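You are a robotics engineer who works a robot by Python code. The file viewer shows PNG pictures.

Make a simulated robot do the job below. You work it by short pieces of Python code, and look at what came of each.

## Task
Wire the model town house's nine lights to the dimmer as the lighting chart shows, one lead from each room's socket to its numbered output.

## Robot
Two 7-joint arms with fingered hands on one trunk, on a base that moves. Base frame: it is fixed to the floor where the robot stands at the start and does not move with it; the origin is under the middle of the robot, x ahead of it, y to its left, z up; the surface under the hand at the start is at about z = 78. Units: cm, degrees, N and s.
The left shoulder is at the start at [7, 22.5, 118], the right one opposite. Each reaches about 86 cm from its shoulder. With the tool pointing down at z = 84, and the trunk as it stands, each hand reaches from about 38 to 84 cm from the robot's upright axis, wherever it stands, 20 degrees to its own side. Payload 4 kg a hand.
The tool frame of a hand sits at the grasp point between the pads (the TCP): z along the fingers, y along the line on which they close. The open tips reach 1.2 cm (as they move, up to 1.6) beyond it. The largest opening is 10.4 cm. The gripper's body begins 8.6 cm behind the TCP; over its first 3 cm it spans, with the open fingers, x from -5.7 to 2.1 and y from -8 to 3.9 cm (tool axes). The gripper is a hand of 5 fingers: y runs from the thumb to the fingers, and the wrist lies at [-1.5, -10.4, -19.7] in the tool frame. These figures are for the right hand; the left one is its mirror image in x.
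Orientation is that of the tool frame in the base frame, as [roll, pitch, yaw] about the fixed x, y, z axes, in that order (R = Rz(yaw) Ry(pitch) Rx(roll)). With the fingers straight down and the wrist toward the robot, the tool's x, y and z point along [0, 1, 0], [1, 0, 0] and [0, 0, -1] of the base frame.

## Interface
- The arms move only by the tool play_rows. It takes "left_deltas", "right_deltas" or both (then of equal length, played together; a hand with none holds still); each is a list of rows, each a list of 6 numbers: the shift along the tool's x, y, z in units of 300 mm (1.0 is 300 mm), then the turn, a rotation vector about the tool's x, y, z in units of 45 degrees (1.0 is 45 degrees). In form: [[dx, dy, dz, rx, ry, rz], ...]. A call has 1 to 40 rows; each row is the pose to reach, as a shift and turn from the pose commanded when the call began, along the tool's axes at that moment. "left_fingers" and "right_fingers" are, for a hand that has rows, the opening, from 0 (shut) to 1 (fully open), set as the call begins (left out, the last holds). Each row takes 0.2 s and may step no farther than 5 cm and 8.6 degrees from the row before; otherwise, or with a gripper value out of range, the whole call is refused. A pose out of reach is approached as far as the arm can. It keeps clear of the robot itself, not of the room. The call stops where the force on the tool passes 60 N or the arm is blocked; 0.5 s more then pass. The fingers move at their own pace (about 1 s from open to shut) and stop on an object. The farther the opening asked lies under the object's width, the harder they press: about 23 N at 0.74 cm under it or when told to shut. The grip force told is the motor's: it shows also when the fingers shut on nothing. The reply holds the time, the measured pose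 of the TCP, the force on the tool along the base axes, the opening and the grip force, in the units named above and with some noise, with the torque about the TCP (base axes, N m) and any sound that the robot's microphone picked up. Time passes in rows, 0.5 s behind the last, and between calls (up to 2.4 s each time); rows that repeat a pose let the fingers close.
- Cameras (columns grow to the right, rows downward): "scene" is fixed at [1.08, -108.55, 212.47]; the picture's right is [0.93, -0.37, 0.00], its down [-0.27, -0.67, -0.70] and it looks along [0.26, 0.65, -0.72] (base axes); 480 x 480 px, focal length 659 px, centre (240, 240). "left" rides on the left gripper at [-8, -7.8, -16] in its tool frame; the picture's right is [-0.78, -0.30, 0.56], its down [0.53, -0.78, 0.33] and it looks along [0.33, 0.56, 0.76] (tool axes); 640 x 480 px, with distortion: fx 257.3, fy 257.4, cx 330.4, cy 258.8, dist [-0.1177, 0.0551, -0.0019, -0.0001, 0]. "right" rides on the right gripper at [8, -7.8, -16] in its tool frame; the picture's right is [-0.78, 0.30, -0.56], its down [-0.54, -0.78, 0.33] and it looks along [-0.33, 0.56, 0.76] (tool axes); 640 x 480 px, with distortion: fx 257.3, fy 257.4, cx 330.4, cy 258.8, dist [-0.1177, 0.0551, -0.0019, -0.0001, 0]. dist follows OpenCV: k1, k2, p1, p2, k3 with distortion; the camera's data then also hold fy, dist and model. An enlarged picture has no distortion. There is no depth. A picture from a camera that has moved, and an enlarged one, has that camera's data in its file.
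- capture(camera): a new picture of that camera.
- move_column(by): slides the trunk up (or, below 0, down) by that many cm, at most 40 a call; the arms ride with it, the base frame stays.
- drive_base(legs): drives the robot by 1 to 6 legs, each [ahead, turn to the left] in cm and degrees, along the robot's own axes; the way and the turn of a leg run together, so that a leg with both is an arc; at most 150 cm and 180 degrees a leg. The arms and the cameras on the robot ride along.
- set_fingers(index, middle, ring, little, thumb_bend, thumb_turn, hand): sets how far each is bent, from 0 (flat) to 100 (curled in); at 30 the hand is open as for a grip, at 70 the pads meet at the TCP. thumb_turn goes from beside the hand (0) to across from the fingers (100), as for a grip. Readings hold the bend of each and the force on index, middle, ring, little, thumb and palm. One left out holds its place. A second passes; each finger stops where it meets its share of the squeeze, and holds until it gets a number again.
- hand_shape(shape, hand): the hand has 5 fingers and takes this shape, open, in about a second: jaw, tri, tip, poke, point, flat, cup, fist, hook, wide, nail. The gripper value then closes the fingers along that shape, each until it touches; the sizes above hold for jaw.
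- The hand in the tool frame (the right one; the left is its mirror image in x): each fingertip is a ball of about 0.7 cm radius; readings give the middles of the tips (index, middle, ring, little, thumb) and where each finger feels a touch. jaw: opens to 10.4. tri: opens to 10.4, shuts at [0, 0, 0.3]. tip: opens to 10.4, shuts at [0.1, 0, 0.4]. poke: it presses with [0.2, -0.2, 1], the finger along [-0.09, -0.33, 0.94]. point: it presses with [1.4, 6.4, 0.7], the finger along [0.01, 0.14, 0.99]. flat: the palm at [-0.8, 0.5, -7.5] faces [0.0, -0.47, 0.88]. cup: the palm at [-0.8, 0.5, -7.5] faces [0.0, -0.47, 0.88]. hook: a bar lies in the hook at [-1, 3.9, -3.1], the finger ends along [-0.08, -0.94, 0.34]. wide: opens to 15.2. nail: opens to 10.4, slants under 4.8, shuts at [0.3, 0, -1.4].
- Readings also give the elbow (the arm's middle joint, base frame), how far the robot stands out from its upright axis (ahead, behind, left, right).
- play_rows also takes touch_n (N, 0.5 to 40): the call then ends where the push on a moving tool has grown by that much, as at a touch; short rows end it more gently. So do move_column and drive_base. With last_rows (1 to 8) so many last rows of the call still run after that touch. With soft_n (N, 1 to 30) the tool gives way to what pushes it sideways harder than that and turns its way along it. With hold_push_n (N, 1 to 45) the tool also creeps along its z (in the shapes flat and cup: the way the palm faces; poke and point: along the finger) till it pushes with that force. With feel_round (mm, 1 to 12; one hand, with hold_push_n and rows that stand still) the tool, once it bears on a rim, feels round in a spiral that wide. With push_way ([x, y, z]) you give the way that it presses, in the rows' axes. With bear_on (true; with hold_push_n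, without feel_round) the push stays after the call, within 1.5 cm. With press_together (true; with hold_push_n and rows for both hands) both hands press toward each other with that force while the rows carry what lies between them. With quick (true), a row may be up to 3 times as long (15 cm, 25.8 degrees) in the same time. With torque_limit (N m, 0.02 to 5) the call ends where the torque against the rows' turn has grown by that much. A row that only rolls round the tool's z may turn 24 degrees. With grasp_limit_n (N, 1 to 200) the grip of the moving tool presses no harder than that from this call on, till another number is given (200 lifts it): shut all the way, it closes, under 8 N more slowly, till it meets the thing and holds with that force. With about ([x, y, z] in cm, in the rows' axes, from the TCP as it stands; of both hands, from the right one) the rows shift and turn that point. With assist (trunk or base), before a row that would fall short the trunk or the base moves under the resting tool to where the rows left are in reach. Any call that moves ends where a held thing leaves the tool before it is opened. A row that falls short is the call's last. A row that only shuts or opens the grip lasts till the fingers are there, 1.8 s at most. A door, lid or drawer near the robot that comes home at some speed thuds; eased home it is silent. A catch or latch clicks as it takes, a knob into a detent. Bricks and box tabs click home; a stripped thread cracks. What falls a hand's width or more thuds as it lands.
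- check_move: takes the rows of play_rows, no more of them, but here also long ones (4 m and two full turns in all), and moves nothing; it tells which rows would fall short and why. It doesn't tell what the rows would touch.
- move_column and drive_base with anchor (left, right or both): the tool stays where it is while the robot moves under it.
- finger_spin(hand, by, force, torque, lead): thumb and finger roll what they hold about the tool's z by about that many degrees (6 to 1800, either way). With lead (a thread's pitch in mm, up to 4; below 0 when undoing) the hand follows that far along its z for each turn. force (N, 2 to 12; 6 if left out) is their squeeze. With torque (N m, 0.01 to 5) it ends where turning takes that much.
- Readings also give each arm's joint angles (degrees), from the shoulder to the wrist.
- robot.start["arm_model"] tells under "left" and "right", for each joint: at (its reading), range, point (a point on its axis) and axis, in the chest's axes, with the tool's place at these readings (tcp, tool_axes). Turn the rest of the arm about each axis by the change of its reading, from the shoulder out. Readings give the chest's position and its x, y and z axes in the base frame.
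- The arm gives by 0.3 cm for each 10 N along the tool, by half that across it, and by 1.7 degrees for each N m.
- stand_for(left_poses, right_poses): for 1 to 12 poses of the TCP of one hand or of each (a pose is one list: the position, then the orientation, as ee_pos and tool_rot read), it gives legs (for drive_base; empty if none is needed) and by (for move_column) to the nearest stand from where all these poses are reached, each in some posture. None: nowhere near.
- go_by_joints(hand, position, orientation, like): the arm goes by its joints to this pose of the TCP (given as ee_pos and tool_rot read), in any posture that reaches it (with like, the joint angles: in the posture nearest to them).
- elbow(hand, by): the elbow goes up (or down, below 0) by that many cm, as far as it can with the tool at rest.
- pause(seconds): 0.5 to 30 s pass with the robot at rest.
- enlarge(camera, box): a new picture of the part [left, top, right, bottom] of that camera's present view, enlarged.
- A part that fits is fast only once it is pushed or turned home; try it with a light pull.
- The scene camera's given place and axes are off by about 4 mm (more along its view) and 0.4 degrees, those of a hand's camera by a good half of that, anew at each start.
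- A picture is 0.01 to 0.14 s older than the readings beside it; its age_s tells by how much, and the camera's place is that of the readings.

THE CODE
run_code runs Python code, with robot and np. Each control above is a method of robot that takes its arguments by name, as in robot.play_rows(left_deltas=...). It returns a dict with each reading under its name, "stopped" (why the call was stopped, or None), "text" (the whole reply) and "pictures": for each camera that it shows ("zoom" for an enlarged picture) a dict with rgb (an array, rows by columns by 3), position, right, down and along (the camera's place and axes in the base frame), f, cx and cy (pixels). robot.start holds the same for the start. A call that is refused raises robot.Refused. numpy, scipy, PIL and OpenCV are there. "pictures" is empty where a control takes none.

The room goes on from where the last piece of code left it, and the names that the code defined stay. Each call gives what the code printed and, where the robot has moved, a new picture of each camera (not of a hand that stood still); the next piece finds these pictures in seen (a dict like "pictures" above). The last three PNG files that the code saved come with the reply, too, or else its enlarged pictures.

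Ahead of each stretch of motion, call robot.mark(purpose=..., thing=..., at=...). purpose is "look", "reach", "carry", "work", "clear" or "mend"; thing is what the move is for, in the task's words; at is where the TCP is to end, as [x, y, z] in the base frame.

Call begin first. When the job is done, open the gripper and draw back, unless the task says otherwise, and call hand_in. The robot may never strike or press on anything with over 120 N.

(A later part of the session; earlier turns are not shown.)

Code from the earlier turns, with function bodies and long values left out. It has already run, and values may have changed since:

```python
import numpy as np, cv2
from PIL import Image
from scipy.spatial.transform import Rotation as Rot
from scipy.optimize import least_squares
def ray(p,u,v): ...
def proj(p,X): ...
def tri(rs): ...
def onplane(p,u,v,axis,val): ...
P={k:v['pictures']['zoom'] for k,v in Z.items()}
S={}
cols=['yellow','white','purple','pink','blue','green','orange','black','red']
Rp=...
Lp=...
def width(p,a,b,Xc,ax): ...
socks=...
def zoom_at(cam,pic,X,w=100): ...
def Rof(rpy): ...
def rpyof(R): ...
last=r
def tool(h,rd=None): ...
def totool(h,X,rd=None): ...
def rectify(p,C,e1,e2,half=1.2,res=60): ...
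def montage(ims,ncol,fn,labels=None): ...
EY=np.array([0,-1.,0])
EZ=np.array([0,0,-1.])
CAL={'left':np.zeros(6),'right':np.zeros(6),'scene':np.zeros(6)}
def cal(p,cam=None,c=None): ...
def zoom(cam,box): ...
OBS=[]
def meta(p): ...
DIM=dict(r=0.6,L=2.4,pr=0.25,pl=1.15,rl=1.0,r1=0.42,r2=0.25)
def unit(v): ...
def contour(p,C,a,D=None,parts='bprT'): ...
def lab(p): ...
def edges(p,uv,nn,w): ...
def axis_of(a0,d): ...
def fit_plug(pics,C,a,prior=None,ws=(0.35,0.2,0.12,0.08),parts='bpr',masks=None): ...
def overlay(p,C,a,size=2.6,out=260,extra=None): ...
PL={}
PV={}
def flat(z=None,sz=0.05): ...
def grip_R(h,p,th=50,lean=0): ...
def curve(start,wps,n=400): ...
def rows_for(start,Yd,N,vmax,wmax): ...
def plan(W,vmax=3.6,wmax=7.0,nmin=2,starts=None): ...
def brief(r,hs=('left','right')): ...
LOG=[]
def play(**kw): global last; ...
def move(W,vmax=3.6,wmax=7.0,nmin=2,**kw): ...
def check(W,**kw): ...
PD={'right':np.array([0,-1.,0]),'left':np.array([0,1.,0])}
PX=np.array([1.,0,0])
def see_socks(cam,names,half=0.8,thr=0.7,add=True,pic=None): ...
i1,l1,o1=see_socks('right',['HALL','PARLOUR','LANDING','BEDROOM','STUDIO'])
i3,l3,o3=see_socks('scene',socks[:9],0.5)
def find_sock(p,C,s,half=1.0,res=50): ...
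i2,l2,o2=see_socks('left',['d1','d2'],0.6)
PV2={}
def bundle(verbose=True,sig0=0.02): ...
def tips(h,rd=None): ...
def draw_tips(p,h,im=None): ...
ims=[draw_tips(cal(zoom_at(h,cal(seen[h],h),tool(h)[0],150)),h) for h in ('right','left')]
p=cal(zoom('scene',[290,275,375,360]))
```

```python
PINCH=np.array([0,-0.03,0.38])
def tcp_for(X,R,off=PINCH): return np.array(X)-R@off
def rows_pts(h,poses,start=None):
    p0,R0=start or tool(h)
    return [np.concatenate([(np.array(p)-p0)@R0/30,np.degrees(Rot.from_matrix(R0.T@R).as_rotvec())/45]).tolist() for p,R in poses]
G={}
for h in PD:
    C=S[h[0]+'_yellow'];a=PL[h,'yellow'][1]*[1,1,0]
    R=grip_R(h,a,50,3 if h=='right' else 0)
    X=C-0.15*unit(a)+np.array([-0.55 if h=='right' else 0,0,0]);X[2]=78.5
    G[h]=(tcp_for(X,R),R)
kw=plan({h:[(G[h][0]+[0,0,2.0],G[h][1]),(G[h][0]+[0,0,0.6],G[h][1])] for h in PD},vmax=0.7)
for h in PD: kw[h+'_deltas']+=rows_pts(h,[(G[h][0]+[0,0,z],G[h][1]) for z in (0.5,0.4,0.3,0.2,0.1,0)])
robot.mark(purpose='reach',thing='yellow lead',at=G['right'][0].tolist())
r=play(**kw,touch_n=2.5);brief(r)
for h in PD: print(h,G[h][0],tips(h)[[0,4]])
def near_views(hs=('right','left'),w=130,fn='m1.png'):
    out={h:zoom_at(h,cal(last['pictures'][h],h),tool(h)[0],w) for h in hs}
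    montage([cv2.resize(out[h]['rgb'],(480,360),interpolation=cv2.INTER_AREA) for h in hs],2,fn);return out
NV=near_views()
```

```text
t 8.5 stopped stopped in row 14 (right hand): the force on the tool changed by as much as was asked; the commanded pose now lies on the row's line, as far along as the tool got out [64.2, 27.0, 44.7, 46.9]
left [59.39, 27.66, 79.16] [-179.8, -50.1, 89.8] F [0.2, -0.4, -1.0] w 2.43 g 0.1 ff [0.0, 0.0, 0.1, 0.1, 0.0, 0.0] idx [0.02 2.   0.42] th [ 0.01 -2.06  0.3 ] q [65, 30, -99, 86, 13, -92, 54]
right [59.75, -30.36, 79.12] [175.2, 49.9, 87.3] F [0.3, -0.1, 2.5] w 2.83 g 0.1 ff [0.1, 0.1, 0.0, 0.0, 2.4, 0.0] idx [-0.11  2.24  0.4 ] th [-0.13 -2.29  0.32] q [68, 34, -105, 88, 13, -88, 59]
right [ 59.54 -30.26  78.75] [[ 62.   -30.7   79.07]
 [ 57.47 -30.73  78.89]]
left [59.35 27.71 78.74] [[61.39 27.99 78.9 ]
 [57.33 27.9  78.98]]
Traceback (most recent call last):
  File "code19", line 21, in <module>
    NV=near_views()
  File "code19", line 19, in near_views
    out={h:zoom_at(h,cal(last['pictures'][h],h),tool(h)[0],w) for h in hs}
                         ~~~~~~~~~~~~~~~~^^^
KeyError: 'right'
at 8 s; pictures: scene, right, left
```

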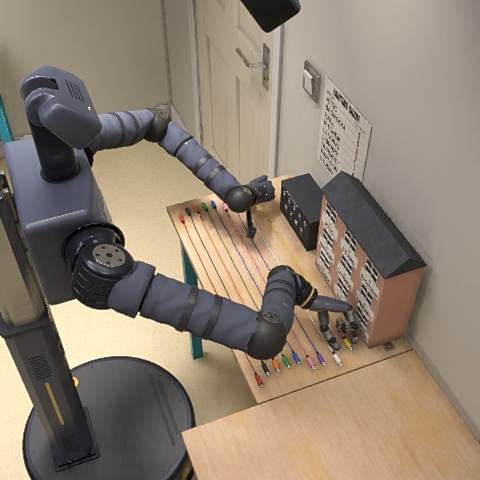

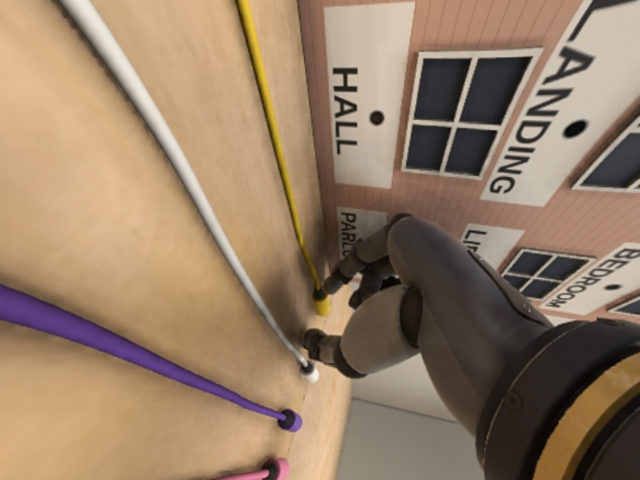

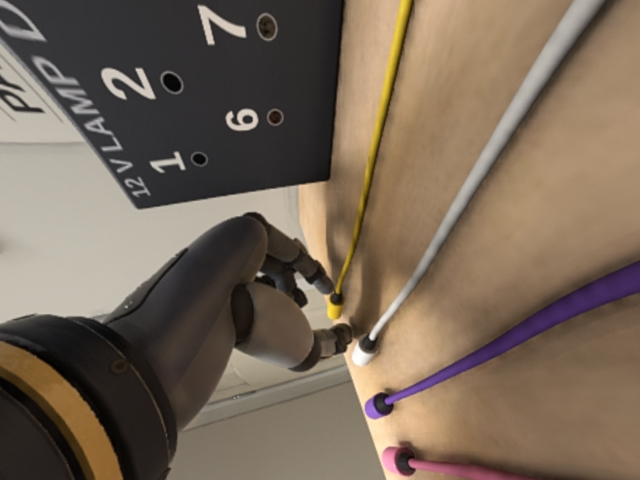

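```python
def cap(cam):
    p=robot.capture(camera=cam)['pictures'][cam];p['cam']=cam;return p
def near_views(hs=('right','left'),w=110,fn='m1.png',size=(560,420)):
    out={h:zoom_at(h,cal(cap(h)),tool(h)[0],w) for h in hs}
    montage([cv2.resize(out[h]['rgb'],size,interpolation=cv2.INTER_AREA) for h in hs],2,fn);return out
i1,l1,o1=see_socks('right',['HALL','LANDING','BEDROOM'],0.6)
i2,l2,o2=see_socks('left',['d1','d2','d6','d7'],0.6)
for o in (o1,o2): print({k:(v-S[k]).round(2).tolist() for k,v in o.items()})
e=bundle()
NV=near_views()
p=cal(zoom('scene',[305,300,375,370]));Image.fromarray(draw_tips(p,'right')).save('m2.png')
print(last['text'])
```

```text
{'HALL': [0.0, -0.23, 0.2], 'LANDING': [0.0, -0.24, 0.24], 'BEDROOM': [0.0, -0.3, 0.31]}
{'d1': [0.0, -0.15, 0.09], 'd2': [0.0, -0.16, 0.08], 'd6': [0.0, -0.15, 0.1], 'd7': [0.0, -0.15, 0.08]}
rms 0.036 n 92 worst [('LANDING', 'right', [-0.04, -0.19]), ('HALL', 'right', [-0.12, -0.19]), ('d7', 'left', [-0.02, -0.14]), ('BEDROOM', 'right', [-0.02, -0.12])]
left [ 0.37 -0.29 -0.06 -0.27  0.08  0.22] sd [0.09 0.14 0.11 0.05 0.07 0.06]
right [ 0.06  0.06  0.36  0.3  -0.03 -0.06] sd [0.08 0.15 0.1  0.04 0.05 0.04]
scene [ 0.32  0.27 -0.56  0.07 -0.41 -0.31] sd [0.35 0.32 0.26 0.1  0.11 0.11]
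{'d1': [64.24, 17.58, 85.06], 'd5': [64.25, 3.94, 85.07], 'd7': [64.24, 12.47, 81.07], 'KITCHEN': [64.26, -8.77, 81.33], 'PARLOUR': [64.28, -28.74, 81.32], 'ATTIC': [64.27, -8.77, 98.13], 'l_yellow': [59.33, 27.98, 78.48], 'r_yellow': [60.16, -30.73, 78.48]}
t: 8.5
left_ee_pos: [59.39, 27.66, 79.16]
left_tool_rot: [-179.8, -50.1, 89.8]
left_wrist_force: [0.2, -0.4, -1.0]
left_torque: [0.03, -0.01, 0.01]
left_gripper_width: 2.43
left_gripper_force: 0.1
left_shape: tip
left_bend: [59.0, 93.0, 95.0, 96.0, 61.0, 100.0]
left_finger forces: [0.0, 0.0, 0.1, 0.1, 0.0, 0.0]
left_fingertips: [[0.02, 2.0, 0.42], [0.89, -0.36, -4.64], [2.52, -0.66, -5.49], [3.67, -0.8, -6.22], [0.01, -2.06, 0.3]]
left_joint angles: [64.8, 30.4, -98.6, 85.5, 13.2, -91.9, 53.9]
left_elbow: [33.76, 37.31, 105.3]
right_ee_pos: [59.75, -30.36, 79.12]
right_tool_rot: [175.2, 49.9, 87.3]
right_wrist_force: [0.3, -0.1, 2.5]
right_torque: [-0.05, 0.02, 0.02]
right_gripper_width: 2.83
right_gripper_force: 0.1
right_shape: tip
right_bend: [58.0, 93.0, 95.0, 96.0, 58.0, 100.0]
right_finger forces: [0.1, 0.1, 0.0, 0.0, 2.4, 0.0]
right_fingertips: [[-0.11, 2.24, 0.4], [-0.9, -0.4, -4.7], [-2.48, -0.67, -5.6], [-3.68, -0.78, -6.27], [-0.13, -2.29, 0.32]]
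right_touch: [-, -, -, -, [0.22, -2.75, 1.15]]
right_joint angles: [68.1, 34.0, -104.9, 87.6, 12.7, -88.3, 59.2]
right_elbow: [32.98, -39.33, 107.1]
left joints allow a turn about the tool's z of: [130.0, -90.0]
right joints allow a turn about the tool's z of: [60.0, -130.0]
trunk travel left (down, up): [-67.5, 26.5]
robot x, y, heading: [0.26, -0.06, -0.1]
stands out: [64.2, 27.0, 44.7, 46.9]
chest position: [-0.02, -0.12, 118.05]
chest axes: [[1.0, -0.0001, 0.0001], [0.0001, 1.0, -0.0001], [-0.0001, 0.0001, 1.0]]
stopped in row 14 (right hand): the force on the tool changed by as much as was asked; the commanded pose now lies on the row's line, as far along as the tool got
at 8 s; pictures: m1.png, m2.png
```

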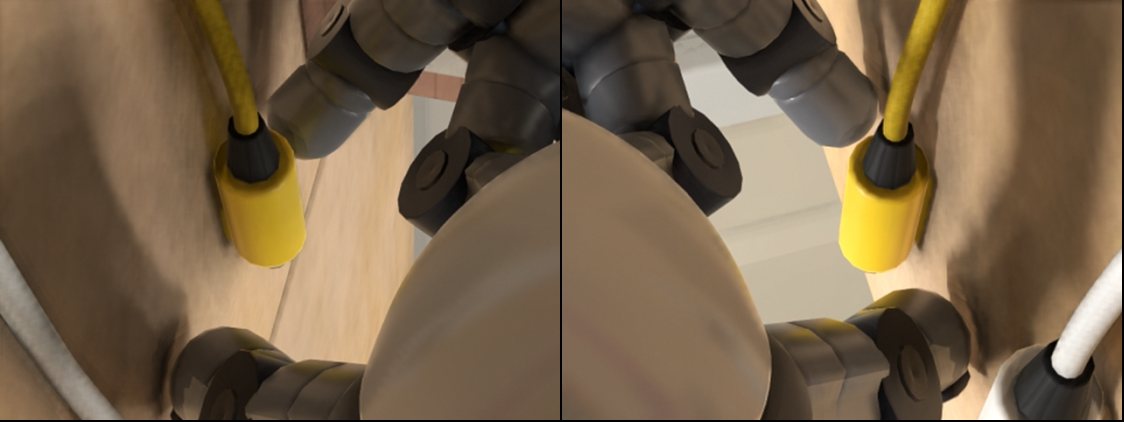

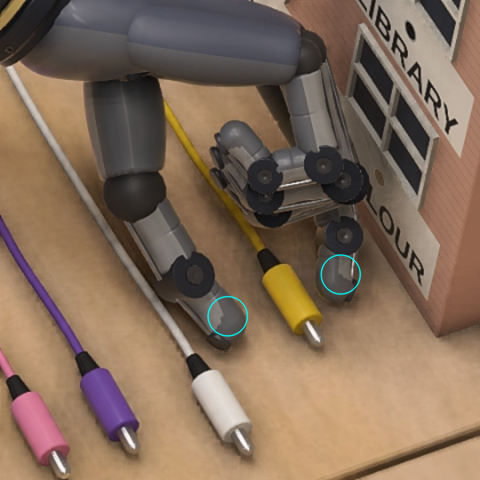

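```python
def shift_rows(h,shifts,rots=None):
    p0,R0=tool(h)
    return [np.concatenate([np.array(s)@R0/30,(np.zeros(3) if rots is None else np.array(rots[i])@R0/45)]).tolist() for i,s in enumerate(shifts)]
robot.mark(purpose='reach',thing='yellow lead',at=tool('right')[0].tolist())
r=play(left_deltas=shift_rows('left',[[0,0,-0.12]]*3),right_deltas=shift_rows('right',[[-0.1,0,-0.1]]*3,[[0,1.5,0]]*3),left_fingers=0,right_fingers=0,grasp_limit_n=18)
brief(r);print(r.get('left_touch'),r.get('right_touch'))
NV=near_views()
p=cal(zoom('scene',[305,300,375,370]))
```

```text
t 9.5 stopped None out [63.6, 27.0, 44.6, 46.8]
left [59.39, 27.72, 79.14] [179.9, -50.1, 90.1] F [0.9, 0.2, 1.7] w 0.3 g 16.4 ff [4.9, 0.1, 0.1, 0.0, 2.4, 0.0] idx [-0.09  1.11  0.48] th [-0.05 -1.21  0.29] q [65, 30, -99, 85, 13, -92, 54]
right [59.54, -30.25, 79.11] [177.8, 49.9, 89.3] F [0.6, 0.5, 3.3] w 0.32 g 6.8 ff [4.2, 0.0, 0.1, 0.1, 1.8, 0.1] idx [0.11 0.98 0.52] th [-0.09 -1.5   0.26] q [68, 34, -104, 88, 14, -88, 58]
[[-0.28, 0.97, 0.9], None, None, None, [-0.09, -0.6, 0.53]] [[0.17, 0.84, 1.03], None, None, None, [0.07, -0.86, 0.57]]
at 10 s; pictures: scene, right, left, m1.png
```

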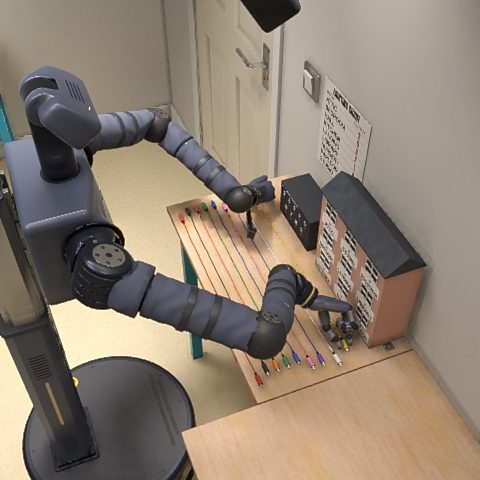

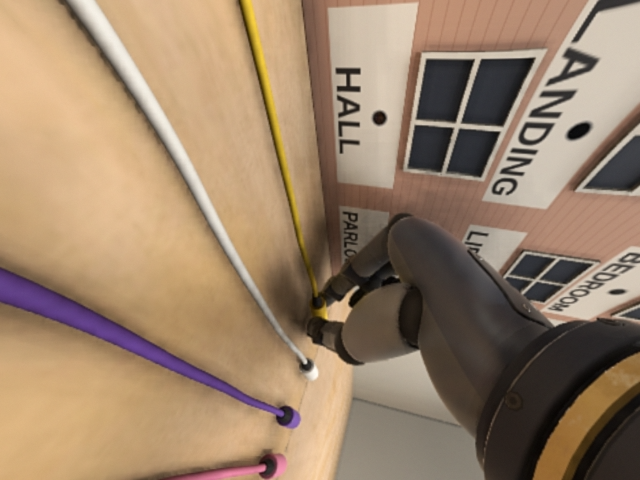

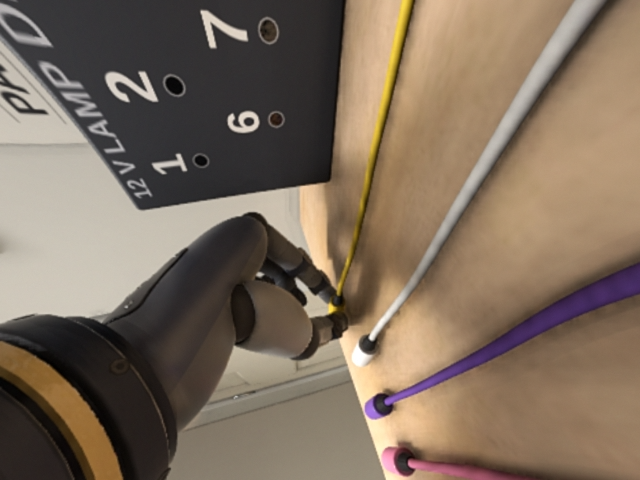

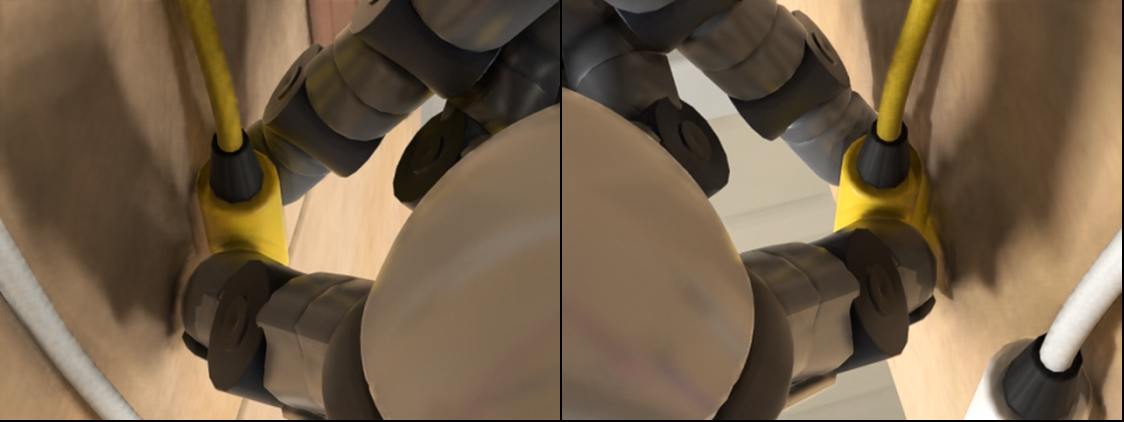

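```python
def yawR(h,R,deg): return Rot.from_euler('z',deg*(1 if h=='right' else -1),degrees=True).as_matrix()@R
SG={'right':1,'left':-1}
W={h:[(tool(h)[0]+[-0.2,0,1.5],tool(h)[1]),(tool(h)[0]+[-2,SG[h]*2.0,4.5],yawR(h,tool(h)[1],10))] for h in PD}
robot.mark(purpose='carry',thing='yellow lead',at=(S['KITCHEN']-[1.5,0,0]).tolist())
r=move(W,vmax=1.5);brief(r);print(r.get('left_touch'),r.get('right_touch'))
NV=near_views()
p=cal(zoom_at('scene',cal(cap('scene')),tool('right')[0],60))
```

```text
t 11.3 stopped None out [60.6, 27.0, 47.3, 49.6]
left [57.23, 25.67, 83.36] [179.8, -50.1, 80.2] F [1.0, 0.7, -0.5] w 0.55 g 8.0 ff [7.3, 0.0, 0.0, 0.1, 7.6, 0.0] idx [-0.13  1.05  0.4 ] th [ 0.04 -1.12  0.3 ] q [68, 36, -99, 101, 11, -93, 50]
right [57.5, -28.38, 83.55] [177.7, 49.8, 99.3] F [-0.1, -0.2, 0.1] w 0.38 g 8.1 ff [9.0, 0.0, 0.1, 0.1, 9.0, 0.0] idx [0.13 0.81 0.38] th [ 0.   -1.34  0.29] q [72, 40, -105, 103, 11, -89, 53]
[[-0.21, 0.66, 0.45], None, None, None, [-0.26, -0.59, 0.42]] [[0.18, 0.25, 0.45], None, None, None, [0.13, -0.79, 0.44]]
at 11 s; pictures: scene, right, left, m1.png
```

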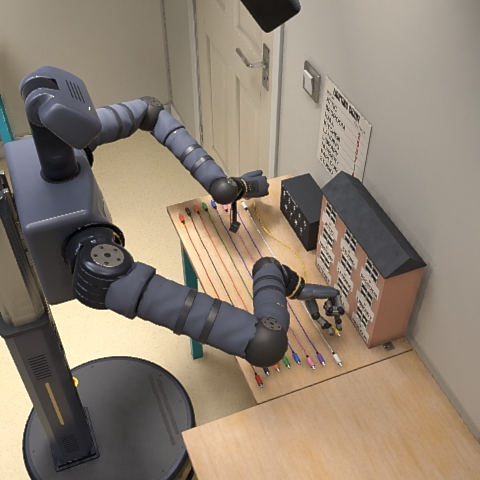

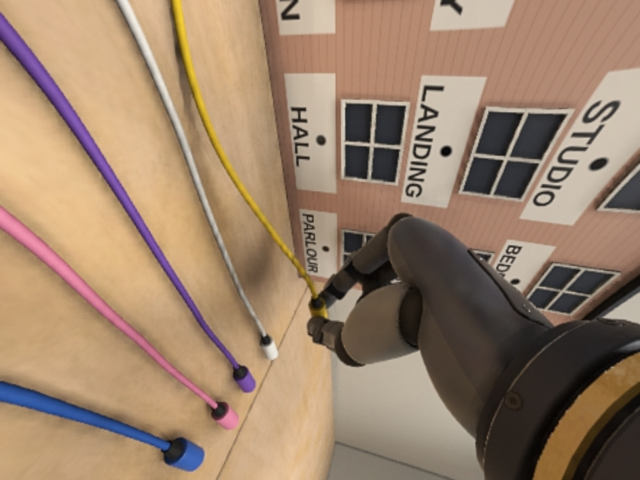

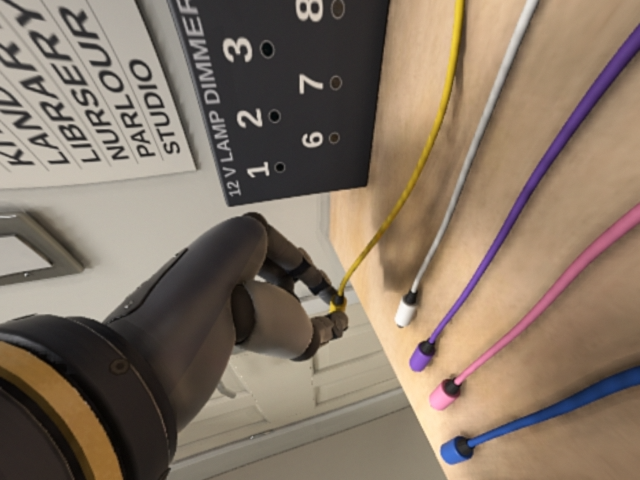

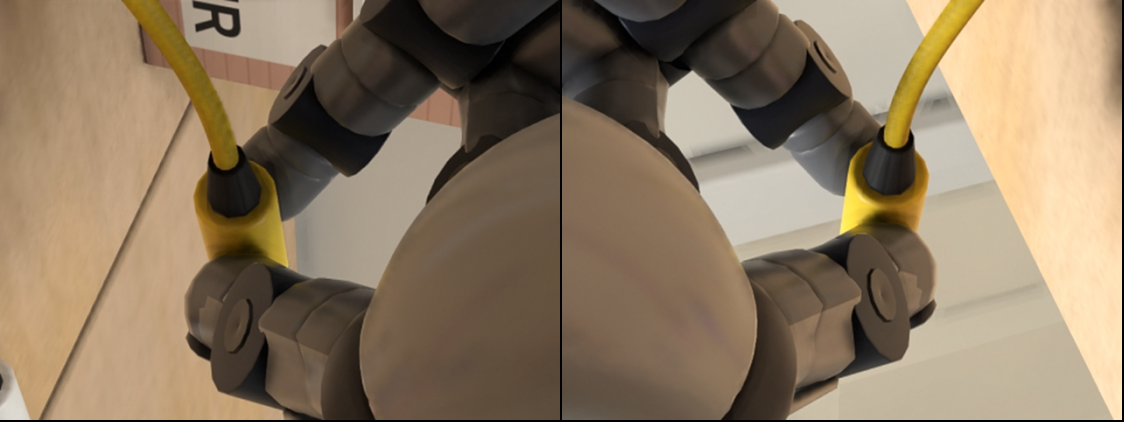

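```python
def in_hand0(h):
    ft=np.array(last[h+'_fingertips']);yc=(ft[0,1]+ft[4,1])/2
    at=np.array([-0.643*SG[h],0,0.766]);dn=np.array([0.766*SG[h],0,0.643])
    return np.array([0,yc,0.38])+0.25*dn+0.15*at,at
IH={h:in_hand0(h) for h in PD}
TG={'right':'KITCHEN','left':'d7'}
def pre_pose(h,gap=1.3):
    R=grip_R(h,PX);X=S[TG[h]]-PX*(DIM['L']/2+DIM['pl']+gap)
    return X-R@IH[h][0],R
W={}
for h in PD:
    p1,R1=pre_pose(h);p0,R0=tool(h)
    W[h]=[(np.array([54.5,0.45*p0[1]+0.55*p1[1],86.5]),yawR(h,R1,-35)),(p1+[-2.5,0,1.0],yawR(h,R1,-5)),(p1,R1)]
check(W)
robot.mark(purpose='carry',thing='yellow lead',at=W['right'][-1][0].tolist())
r=move(W,vmax=2.8,wmax=6.5);brief(r);print(r.get('left_touch'),r.get('right_touch'))
NV=near_views(w=130)
```

```text
every row is in reach
left fingertips at the last pose, as now bent (base frame): [[60.8, 11.5, 81.3], [56.6, 12.8, 86.1], [57.0, 12.9, 87.9], [57.5, 13.1, 89.0], [60.7, 13.6, 81.5]]
right fingertips at the last pose, as now bent (base frame): [[60.6, -7.7, 81.4], [56.5, -8.7, 86.1], [56.9, -8.9, 87.9], [57.3, -9.0, 89.1], [60.5, -9.8, 81.5]]
t 15.0 stopped None out [61.9, 27.0, 52.3, 49.7]
left [60.48, 12.45, 81.66] [179.6, -50.0, 0.3] F [-0.8, 0.3, 0.2] w 0.46 g 7.8 ff [7.0, 0.0, 0.1, 0.0, 7.5, 0.0] idx [-0.18  1.03  0.39] th [-0.14 -1.11  0.3 ] q [75, 45, -111, 97, -6, -12, 24]
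right [60.32, -8.56, 81.75] [-179.7, 50.0, -179.7] F [0.1, 0.1, 1.3] w 0.24 g 7.7 ff [7.1, 0.0, 0.0, 0.0, 7.7, 0.0] idx [0.06 0.8  0.56] th [ 0.11 -1.29  0.34] q [78, 39, -115, 97, -8, -17, 29]
[[-0.22, 0.64, 0.59], None, None, None, [-0.22, -0.53, 0.43]] [[0.16, 0.35, 0.52], None, None, None, [0.26, -0.78, 0.35]]
at 15 s; pictures: scene, right, left, m1.png
```

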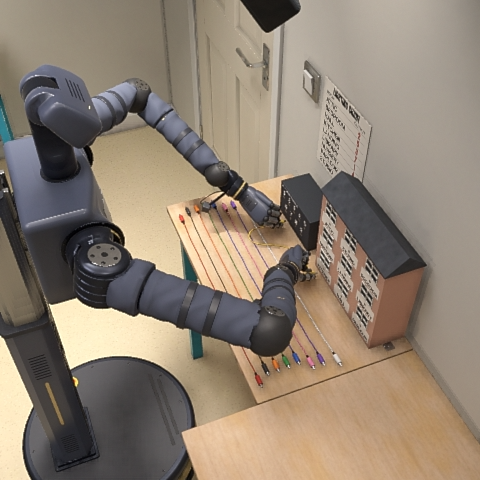

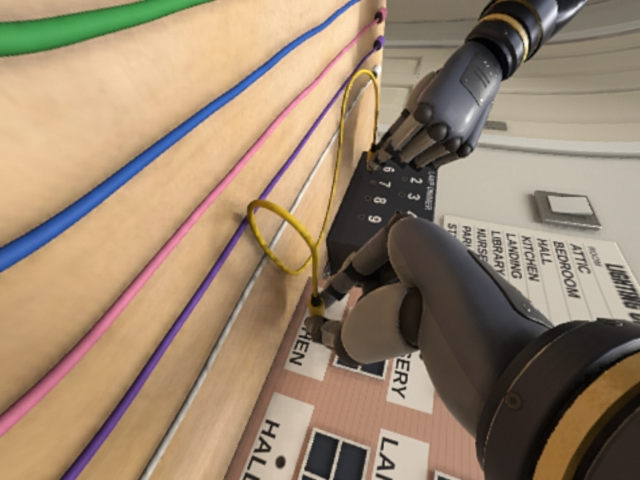

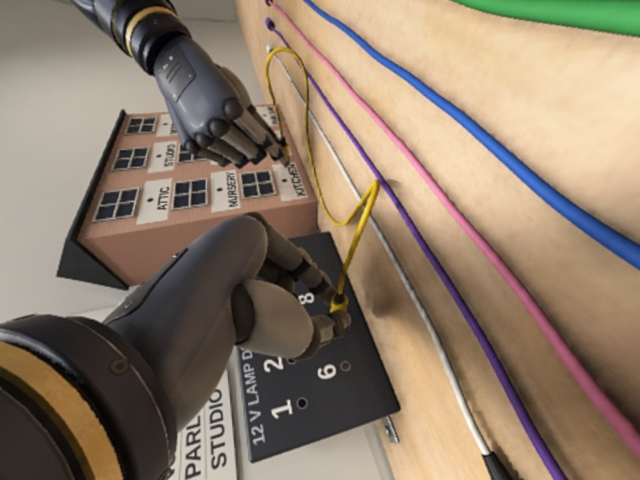

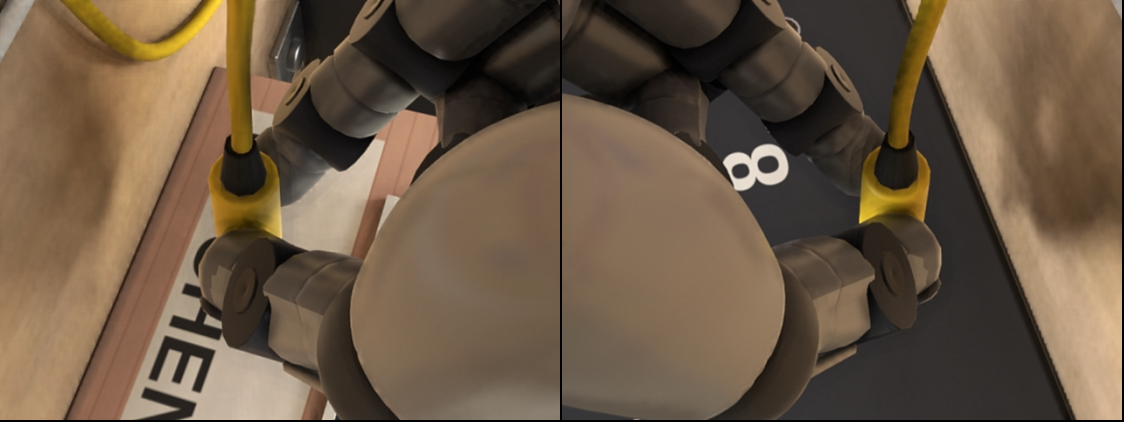

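```python
OT={'right':'left','left':'right'}
def plug_guess(h):
    p,R=tool(h);return p+R@IH[h][0],R@IH[h][1]
XV={h:zoom_at(OT[h],cal(cap(OT[h])),plug_guess(h)[0]+PX*1.2,70) for h in PD}
montage([cv2.resize(XV[h]['rgb'],(560,420),interpolation=cv2.INTER_AREA) for h in PD],2,'m1.png')
sp=cal(cap('scene'))
SV={h:zoom_at('scene',sp,plug_guess(h)[0],50) for h in PD}
montage([SV[h]['rgb'] for h in PD],2,'m2.png')
```

```text
at 15 s; pictures: m1.png, m2.png
```

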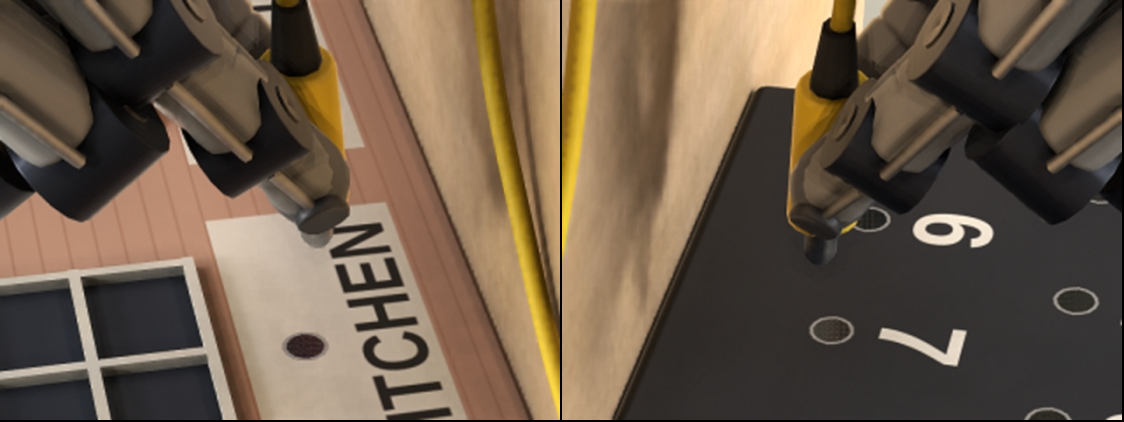

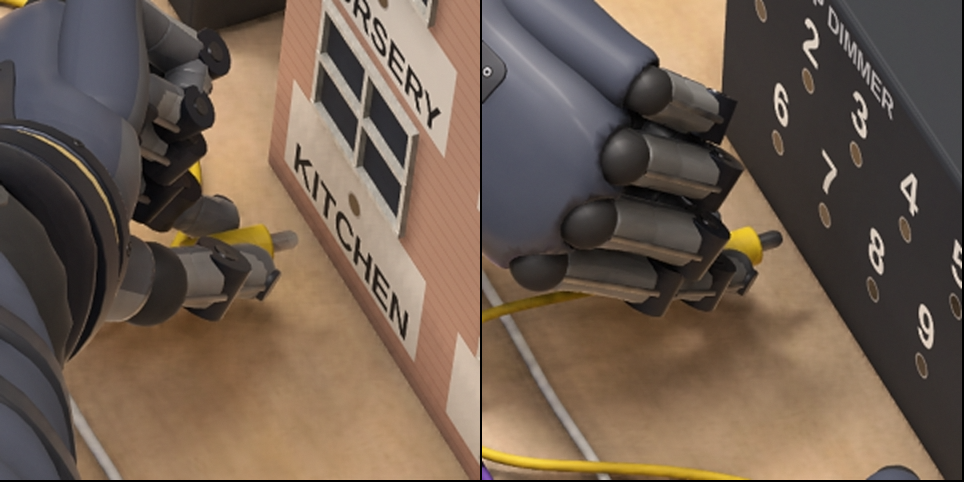

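```python
NUIS={}
def pkey(p): return (p['cam'],)+tuple(np.round(p['position'],2))
_cal0=cal
def cal(p,cam=None,c=None):
    if cam: p['cam']=cam
    c=CAL[p['cam']]
    R=np.stack([p['right'],p['down'],p['along']],1);U,_,Vt=np.linalg.svd(R);R=U@Vt
    n=NUIS.get(pkey(p),np.zeros(6));c=c+n
    q=dict(p);q['position']=np.array(p['position'])+R@c[:3]
    q['right'],q['down'],q['along']=(R@Rot.from_rotvec(np.radians(c[3:])).as_matrix()).T
    return q
def bundle(verbose=True):
    names=sorted({o[0] for o in OBS});ni={n:i for i,n in enumerate(names)}
    keys=sorted({pkey(o[1]) for o in OBS if o[1]['cam']!='scene'});ki={k:i+1 for i,k in enumerate(keys)}
    cams=['left','right','scene'];nX=3*len(names)
    x0=np.concatenate([CAL[c] for c in cams]+[S[n] for n in names]+[NUIS.get(k,np.zeros(6)) for k in keys])
    ci=np.array([cams.index(o[1]['cam']) for o in OBS]);oi=np.array([ni[o[0]] for o in OBS]);pi=np.array([ki.get(pkey(o[1]),0) for o in OBS])
    pos=np.array([o[1]['position'] for o in OBS]);Rm=[]
    for o in OBS:
        U,_,Vt=np.linalg.svd(np.stack([o[1]['right'],o[1]['down'],o[1]['along']],1));Rm.append(U@Vt)
    Rm=np.array(Rm);xy=np.array([[(o[2][0]-o[1]['cx'])/o[1]['f'],(o[2][1]-o[1]['cy'])/o[1]['f']] for o in OBS])
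    def res(x,split=False):
        C=x[:18].reshape(3,6);Xa=x[18:18+nX].reshape(-1,3);Xs={n:Xa[i] for n,i in ni.items()};N=np.vstack([np.zeros(6),x[18+nX:].reshape(-1,6)])
        T=C[ci]+N[pi];dR=Rot.from_rotvec(np.radians(T[:,3:])).as_matrix()
        c=np.einsum('nij,ni->nj',Rm,Xa[oi]-pos)-T[:,:3];c=np.einsum('nij,ni->nj',dR,c)
        e=c[:,:2]-xy*c[:,2:]
        if split: return e
        out=[(e/(0.01+0.00015*np.linalg.norm(c,axis=1))[:,None]).ravel()]
        for i,k in enumerate((0.6,0.6,1.2)): out.append(C[i]/(0.4*k))
        out.append((N[1:]/[0.11,0.11,0.11,0.15,0.15,0.15]).ravel())
        g=np.array([Xs[n] for n in socks]);out.append((g[:,0]-g[:,0].mean())/0.05)
        for grp in (socks[:9],socks[9:]):
            g=np.array([Xs[n] for n in grp]);out.append((g[:,0]-g[:,0].mean())/0.01)
        for grp in (socks[:5],socks[5:9],socks[9:12],socks[12:15],socks[15:18],[n for n in names if n[:2] in('l_','r_')]):
            g=np.array([Xs[n] for n in grp]);out.append((g[:,2]-g[:,2].mean())/0.01)
        for k in range(3):
            g=np.array([Xs[n] for n in socks[9+k::3]]);out.append((g[:,1]-g[:,1].mean())/0.01)
        return np.concatenate(out)
    sol=least_squares(res,x0,loss='soft_l1',f_scale=2.0,max_nfev=40);x=sol.x
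    for i,c in enumerate(cams): CAL[c]=x[6*i:6*i+6]
    for n,i in ni.items(): S[n]=x[18+3*i:21+3*i]
    for k,i in ki.items(): NUIS[k]=x[18+nX+6*(i-1):18+nX+6*i]
    e=res(x,True)
    if verbose:
        print('rms %.3f'%np.sqrt((e**2).mean()),'n',len(e),'worst',[(OBS[i][0],OBS[i][1]['cam'],e[i].round(2).tolist()) for i in np.argsort(-np.abs(e).max(1))[:4]])
        for c in CAL: print(c,CAL[c])
        print({n:S[n].round(2).tolist() for n in ['d1','d5','d7','KITCHEN','PARLOUR','ATTIC','l_yellow','r_yellow']})
    return e
e=bundle()
i1,l1,o1=see_socks('right',socks,0.6,0.8,pic=cap('right'))
i2,l2,o2=see_socks('left',socks,0.6,0.8,pic=cap('left'))
for o in (o1,o2): print({k:(v-S[k]).round(2).tolist()[1:] for k,v in o.items()})
montage(i1+i2,12,'m1.png',l1+l2)
e=bundle()
for k,v in NUIS.items(): print(k[0],np.array(k[1:]),v)
```

```text
rms 0.004 n 92 worst [('l_pink', 'scene', [-0.01, -0.0]), ('d2', 'left', [0.01, 0.0]), ('r_purple', 'right', [0.0, -0.01]), ('d9', 'scene', [-0.01, -0.01])]
left [ 0.29 -0.04 -0.04 -0.03 -0.08  0.11]
right [-0.05 -0.07  0.11  0.14  0.06 -0.  ]
scene [ 0.16  0.12 -0.63  0.09 -0.4  -0.19]
{'d1': [64.18, 17.71, 85.22], 'd5': [64.19, 4.11, 85.22], 'd7': [64.19, 12.61, 81.22], 'KITCHEN': [64.18, -8.59, 81.41], 'PARLOUR': [64.19, -28.61, 81.41], 'ATTIC': [64.19, -8.59, 98.22], 'l_yellow': [59.36, 28.14, 78.6], 'r_yellow': [60.01, -30.57, 78.6]}
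{'d2': [-0.23, -0.08], 'd3': [-0.24, -0.06], 'd7': [-0.23, -0.06], 'd8': [-0.23, -0.05], 'd9': [-0.22, -0.04], 'HALL': [-0.14, -0.02]}
{'d1': [0.27, -0.06], 'd6': [0.27, -0.04], 'ATTIC': [0.45, -0.13], 'STUDIO': [0.51, -0.13], 'BEDROOM': [0.64, -0.13], 'NURSERY': [0.43, -0.06], 'KITCHEN': [0.44, -0.02], 'PARLOUR': [0.58, -0.01]}
rms 0.004 n 106 worst [('l_pink', 'scene', [-0.01, -0.0]), ('d2', 'left', [0.01, 0.0]), ('LIBRARY', 'right', [-0.0, -0.01]), ('d9', 'scene', [-0.01, -0.01])]
left [ 0.25 -0.14  0.05 -0.02 -0.08  0.13]
right [-0.02 -0.16  0.19  0.14  0.07 -0.  ]
scene [ 0.26  0.09 -0.68  0.08 -0.4  -0.19]
{'d1': [64.32, 17.74, 85.18], 'd5': [64.33, 4.12, 85.18], 'd7': [64.33, 12.63, 81.18], 'KITCHEN': [64.32, -8.59, 81.38], 'PARLOUR': [64.32, -28.62, 81.38], 'ATTIC': [64.33, -8.59, 98.2], 'l_yellow': [59.49, 28.16, 78.57], 'r_yellow': [60.15, -30.58, 78.57]}
left [ 40.69   7.61 126.73] [ 0.01  0.04  0.01 -0.05  0.03  0.03]
left [ 40.7    7.62 126.73] [ 0.04  0.05 -0.07 -0.    0.    0.06]
left [50.85 10.83 87.03] [ 0.   -0.07 -0.05  0.01 -0.07 -0.09]
left [51.46 10.33 83.13] [ 0.03 -0.    0.08 -0.    0.03  0.01]
right [ 39.95  -9.5  130.79] [-0.03 -0.02  0.01  0.04 -0.05  0.01]
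right [ 39.96  -9.5  130.78] [-0.06 -0.04  0.01  0.02 -0.01  0.01]
right [ 50.5  -12.79  86.55] [ 0.1   0.1   0.02 -0.05  0.08  0.  ]
right [ 51.31 -13.19  82.83] [-0.04 -0.07 -0.05  0.07 -0.03 -0.05]
left [43.04 20.37 85.58] [-0.04 -0.05  0.04  0.04 -0.03  0.04]
right [ 42.82 -16.22  85.85] [ 0.03 -0.    0.04 -0.03  0.04  0.02]
at 15 s; pictures: m1.png
```

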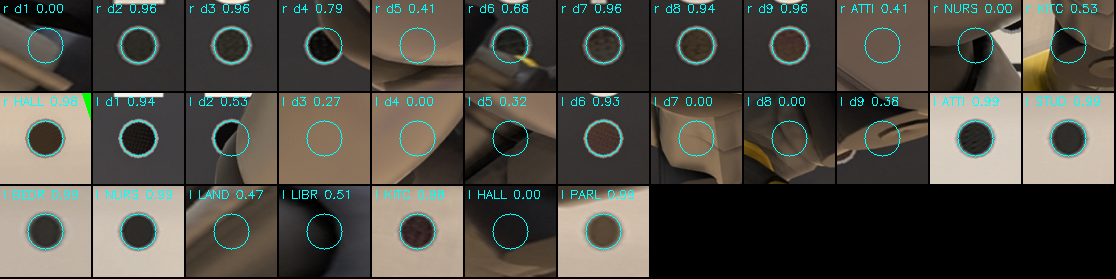

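```python
HALF=DIM['L']/2;TIPL=HALF+DIM['pl'];TAIL=HALF+DIM['rl']
def pts_prior(pts,sig=0.05):
    def f(C,a):
        out=[]
        for p,s,uv in pts:
            X=C+a*s;sc=p['f']/((X-p['position'])@p['along']);out+=list((proj(p,X)-uv)/sc/sig)
        return out
    return f
def fit_pts(pts,C,a):
    f=pts_prior(pts)
    sol=least_squares(lambda x:np.concatenate([f(C+x[:3],axis_of(a,x[3:])),x[:3]/0.5,x[3:]/0.15]),np.zeros(5))
    return C+sol.x[:3],axis_of(a,sol.x[3:]),np.round(sol.fun[:-5]*0.05,2)
k=8/7
pts={'right':[(cal(XV['right']),TIPL,np.array([319,246])*k),(cal(SV['right']),TIPL,np.array([297,237])),(cal(NV['right']),-TAIL,np.array([241,143])*k),(cal(XV['right']),-TAIL,np.array([288,1])*k)],
     'left':[(cal(XV['left']),TIPL,np.array([256,263])*k),(cal(SV['left']),TIPL,np.array([299,237])),(cal(NV['left']),-TAIL,np.array([337,140])*k),(cal(XV['left']),-TAIL,np.array([280,24])*k)]}
HP={};ims=[]
for h in PD:
    C0,a0=plug_guess(h)
    C,a,e=fit_pts(pts[h],C0,a0);print(h,'guess',C0,a0,'pts',C,a,e)
    pics=[cal(NV[h]),cal(XV[h]),cal(SV[h])]
    C,a,q=fit_plug(pics,C,a,prior=pts_prior(pts[h]),ws=(0.1,0.07));print('  edges',C,a,q,'tip-socket',C+a*TIPL-S[TG[h]])
    HP[h]=(C,a);p,R=tool(h);print('  in hand',(C-p)@R,a@R)
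    ims+=[overlay(p,C,a,size=2.8,out=330,extra=[S[TG[h]]]) for p in pics]
montage(ims,3,'m1.png')
```

```text
right guess [60.76 -8.83 81.26] [1. 0. 0.] pts [60.36 -8.63 81.08] [ 1.   -0.07 -0.05] [ 0.   -0.01  0.   -0.01 -0.    0.01  0.    0.  ]
  edges [60.4  -8.66 81.08] [ 1.   -0.08 -0.05] 0.8768115942028986 tip-socket [-1.76 -0.25 -0.41]
  in hand [ 0.47 -0.09  0.49] [-0.6  -0.09  0.79]
left guess [60.92 12.48 81.17] [ 1. -0.  0.] pts [60.74 12.42 80.95] [ 1.    0.04 -0.04] [-0.01 -0.01  0.03 -0.01 -0.01 -0.01 -0.01 -0.02]
  edges [60.79 12.44 80.92] [ 1.    0.05 -0.04] 0.958041958041958 tip-socket [-1.36 -0.08 -0.34]
  in hand [-0.37  0.    0.71] [ 0.61 -0.05  0.79]
at 15 s; pictures: m1.png
```

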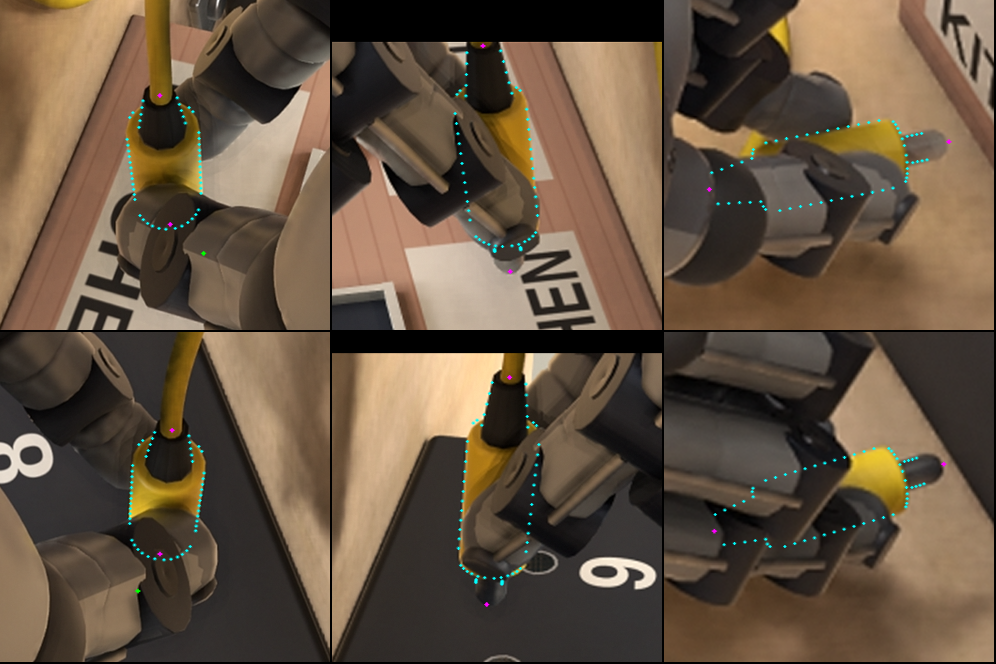

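```python
def rot_between(a,b):
    v=np.cross(a,b);s=np.linalg.norm(v)
    return np.eye(3) if s<1e-9 else Rot.from_rotvec(v/s*np.arctan2(s,a@b)).as_matrix()
def aligned(h,gap):
    C,a=HP[h];p,R=tool(h);Q=rot_between(a,PX);C2=S[TG[h]]-PX*(TIPL+gap)
    return C2-Q@(C-p),Q@R
def keep_in_hand(h):
    p,R=tool(h);IH[h]=((HP[h][0]-p)@R,HP[h][1]@R)
for h in PD: keep_in_hand(h)
W={h:[aligned(h,0.8),aligned(h,0.3)] for h in PD}
robot.mark(purpose='carry',thing='yellow lead',at=W['right'][-1][0].tolist())
r=move(W,vmax=0.6,wmax=2.5);brief(r)
def register(cam,pic,names=None,thr=0.85):
    """small pose correction of a hand camera from the free sockets that it sees"""
    got=[];q=cal(pic)
    for s in (names or socks):
        if s in USED: continue
        if (S[s]-q['position'])@q['along']<2: continue
        u,v=proj(q,S[s])
        if not(10<u<630 and 10<v<470): continue
        z=zoom_at(cam,q,S[s],100);uv,sc,X=find_sock(cal(z),S[s],s,0.5)
        if sc>thr: got.append((s,meta(z),uv))
    key=pkey(pic)
    def res(n):
        NUIS[key]=n;out=[n/[0.1,0.1,0.1,0.1,0.1,0.1]]
        for s,z,uv in got:
            c=cal(z);d=(S[s]-c['position']);out.append((proj(c,S[s])-uv)/c['f']*(d@c['along'])/(0.01+0.00015*np.linalg.norm(d)))
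        return np.concatenate(out)
    sol=least_squares(res,np.zeros(6),loss='soft_l1',f_scale=2);NUIS[key]=sol.x
    print('reg',cam,[g[0] for g in got],sol.x,'max res %.1f'%(np.abs(sol.fun[6:]).max() if got else 0))
USED=set()
def look(hs=('right','left'),reg=True):
    global NV,XV,SV
    pics={h:cap(h) for h in PD};sp=cal(cap('scene'))
    if reg:
        for h in PD: register(h,pics[h])
    NV={h:zoom_at(h,cal(pics[h]),plug_guess(h)[0],110) for h in hs}
    XV={h:zoom_at(OT[h],cal(pics[OT[h]]),plug_guess(h)[0],80) for h in hs}
    SV={h:zoom_at('scene',sp,plug_guess(h)[0],50) for h in hs}
def fit_held(hs=('right','left'),ws=(0.2,0.12,0.07),pts=None,fn='m1.png',use=(0,1,2)):
    ims=[]
    for h in hs:
        C0,a0=plug_guess(h);pics=[cal(NV[h]),cal(XV[h]),cal(SV[h])]
        f=pts_prior(pts[h]) if pts and h in pts else (lambda C,a:[])
        if pts and h in pts: C0,a0,e=fit_pts(pts[h],C0,a0);print('  pts res',e)
        C,a,q=fit_plug([pics[i] for i in use],C0,a0,prior=lambda C,a:list(f(C,a))+list((C-C0)/0.15)+list((a-a0)/0.06),ws=ws)
        HP[h]=(C,a);p,R=tool(h)
        print(h,'C',C,'a',a,'q %.2f'%q,'tip-socket',C+a*TIPL-S[TG[h]],'in hand',(C-p)@R,a@R)
        ims+=[overlay(p_,C,a,size=2.8,out=330,extra=[S[TG[h]]]) for p_ in pics]
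    montage(ims,3,fn)
look();fit_held()
```

```text
t 16.7 stopped None out [63.5, 27.0, 52.4, 49.9]
left [61.5, 12.72, 81.88] [179.9, -52.0, -2.6] F [-0.1, 0.6, 0.2] w 0.46 g 8.5 ff [7.3, 0.1, 0.0, 0.1, 7.5, 0.0] idx [-0.18  1.03  0.39] th [-0.14 -1.11  0.3 ] q [73, 46, -108, 94, -9, -8, 22]
right [61.7, -8.58, 82.06] [-179.3, 52.8, -174.5] F [0.1, 0.9, -0.3] w 0.3 g 8.5 ff [8.0, 0.0, 0.0, 0.0, 8.7, 0.0] idx [0.06 0.8  0.56] th [-0.06 -1.25  0.25] q [75, 40, -111, 93, -12, -10, 28]
reg right ['d2', 'd3', 'd4', 'd7', 'd8', 'd9', 'HALL'] [0. 0. 0. 0. 0. 0.] max res 8.4
reg left ['d1', 'd6', 'd9', 'ATTIC', 'STUDIO', 'BEDROOM', 'NURSERY', 'KITCHEN', 'PARLOUR'] [ 0.13  0.09  0.05  0.   -0.02  0.03] max res 0.6
right C [61.96 -8.69 81.42] a [ 1.    0.01 -0.  ] q 0.89 tip-socket [-0.18 -0.08  0.03] in hand [ 0.36 -0.13  0.59] [-0.6  -0.07  0.8 ]
left C [61.82 12.63 81.26] a [1.   0.03 0.03] q 0.78 tip-socket [-0.33  0.07  0.15] in hand [-0.29  0.07  0.64] [ 0.64 -0.08  0.76]
at 17 s; pictures: scene, right, left, m1.png
```

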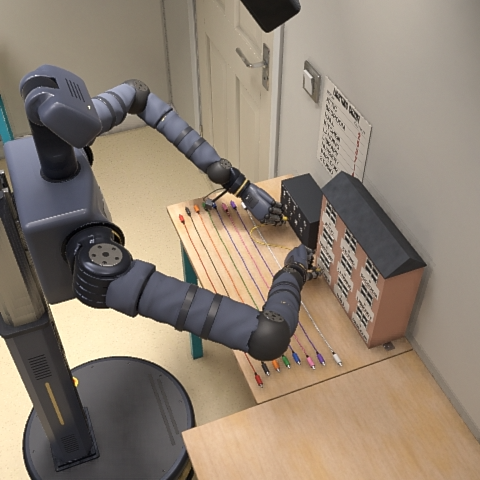

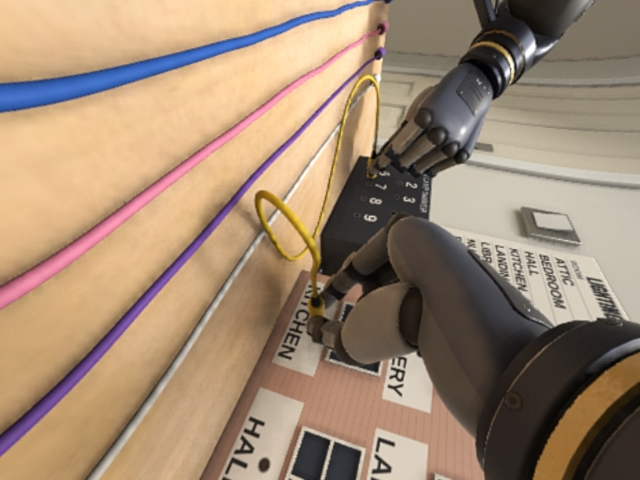

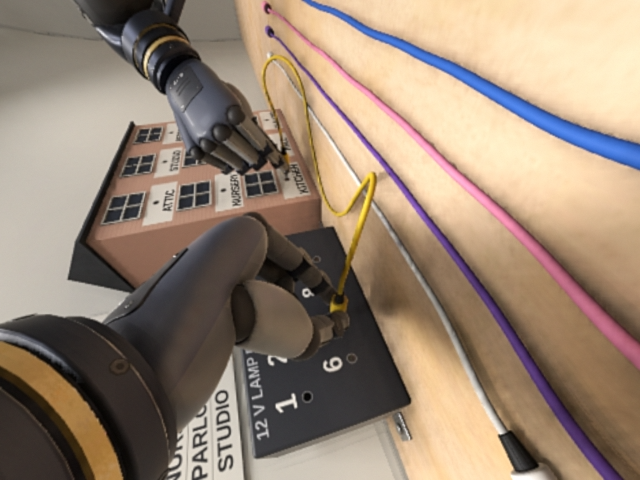

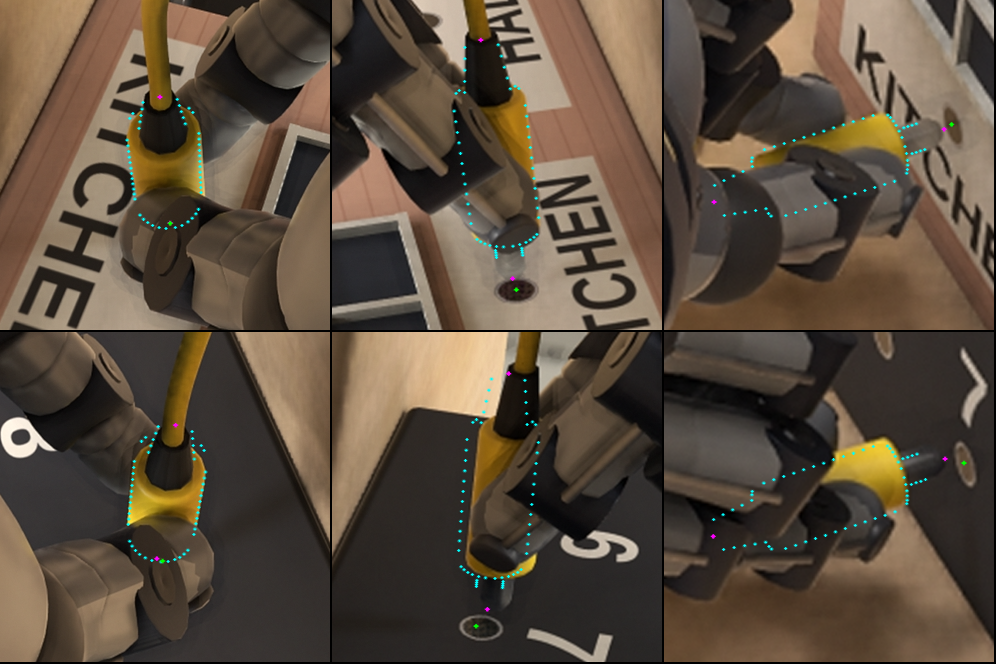

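```python
def pkey(p): return (p['cam'],'ep',p['ep']) if 'ep' in p else (p['cam'],)+tuple(np.round(p['position'],2))
def zoom(cam,box):
    p=robot.enlarge(camera=cam,box=[int(round(b)) for b in box])['pictures']['zoom'];p['cam']=cam;p['ep']=len(LOG);return p
def cap(cam):
    p=robot.capture(camera=cam)['pictures'][cam];p['cam']=cam;p['ep']=len(LOG);return p
look();fit_held()
```

```text
reg right ['d2', 'd3', 'd4', 'd7', 'd8', 'd9', 'HALL'] [-0.02 -0.04  0.1  -0.01 -0.06 -0.05] max res 0.4
reg left ['d1', 'd6', 'd9', 'ATTIC', 'STUDIO', 'BEDROOM', 'NURSERY', 'KITCHEN', 'PARLOUR'] [ 0.13  0.09  0.05 -0.   -0.02  0.03] max res 0.6
right C [61.96 -8.71 81.42] a [ 1.    0.02 -0.  ] q 0.94 tip-socket [-0.18 -0.08  0.03] in hand [ 0.36 -0.14  0.59] [-0.6  -0.07  0.8 ]
left C [61.86 12.74 81.32] a [ 1.   -0.03  0.01] q 0.91 tip-socket [-0.29  0.04  0.15] in hand [-0.22 -0.04  0.63] [ 0.62 -0.01  0.78]
at 17 s; pictures: m1.png
```

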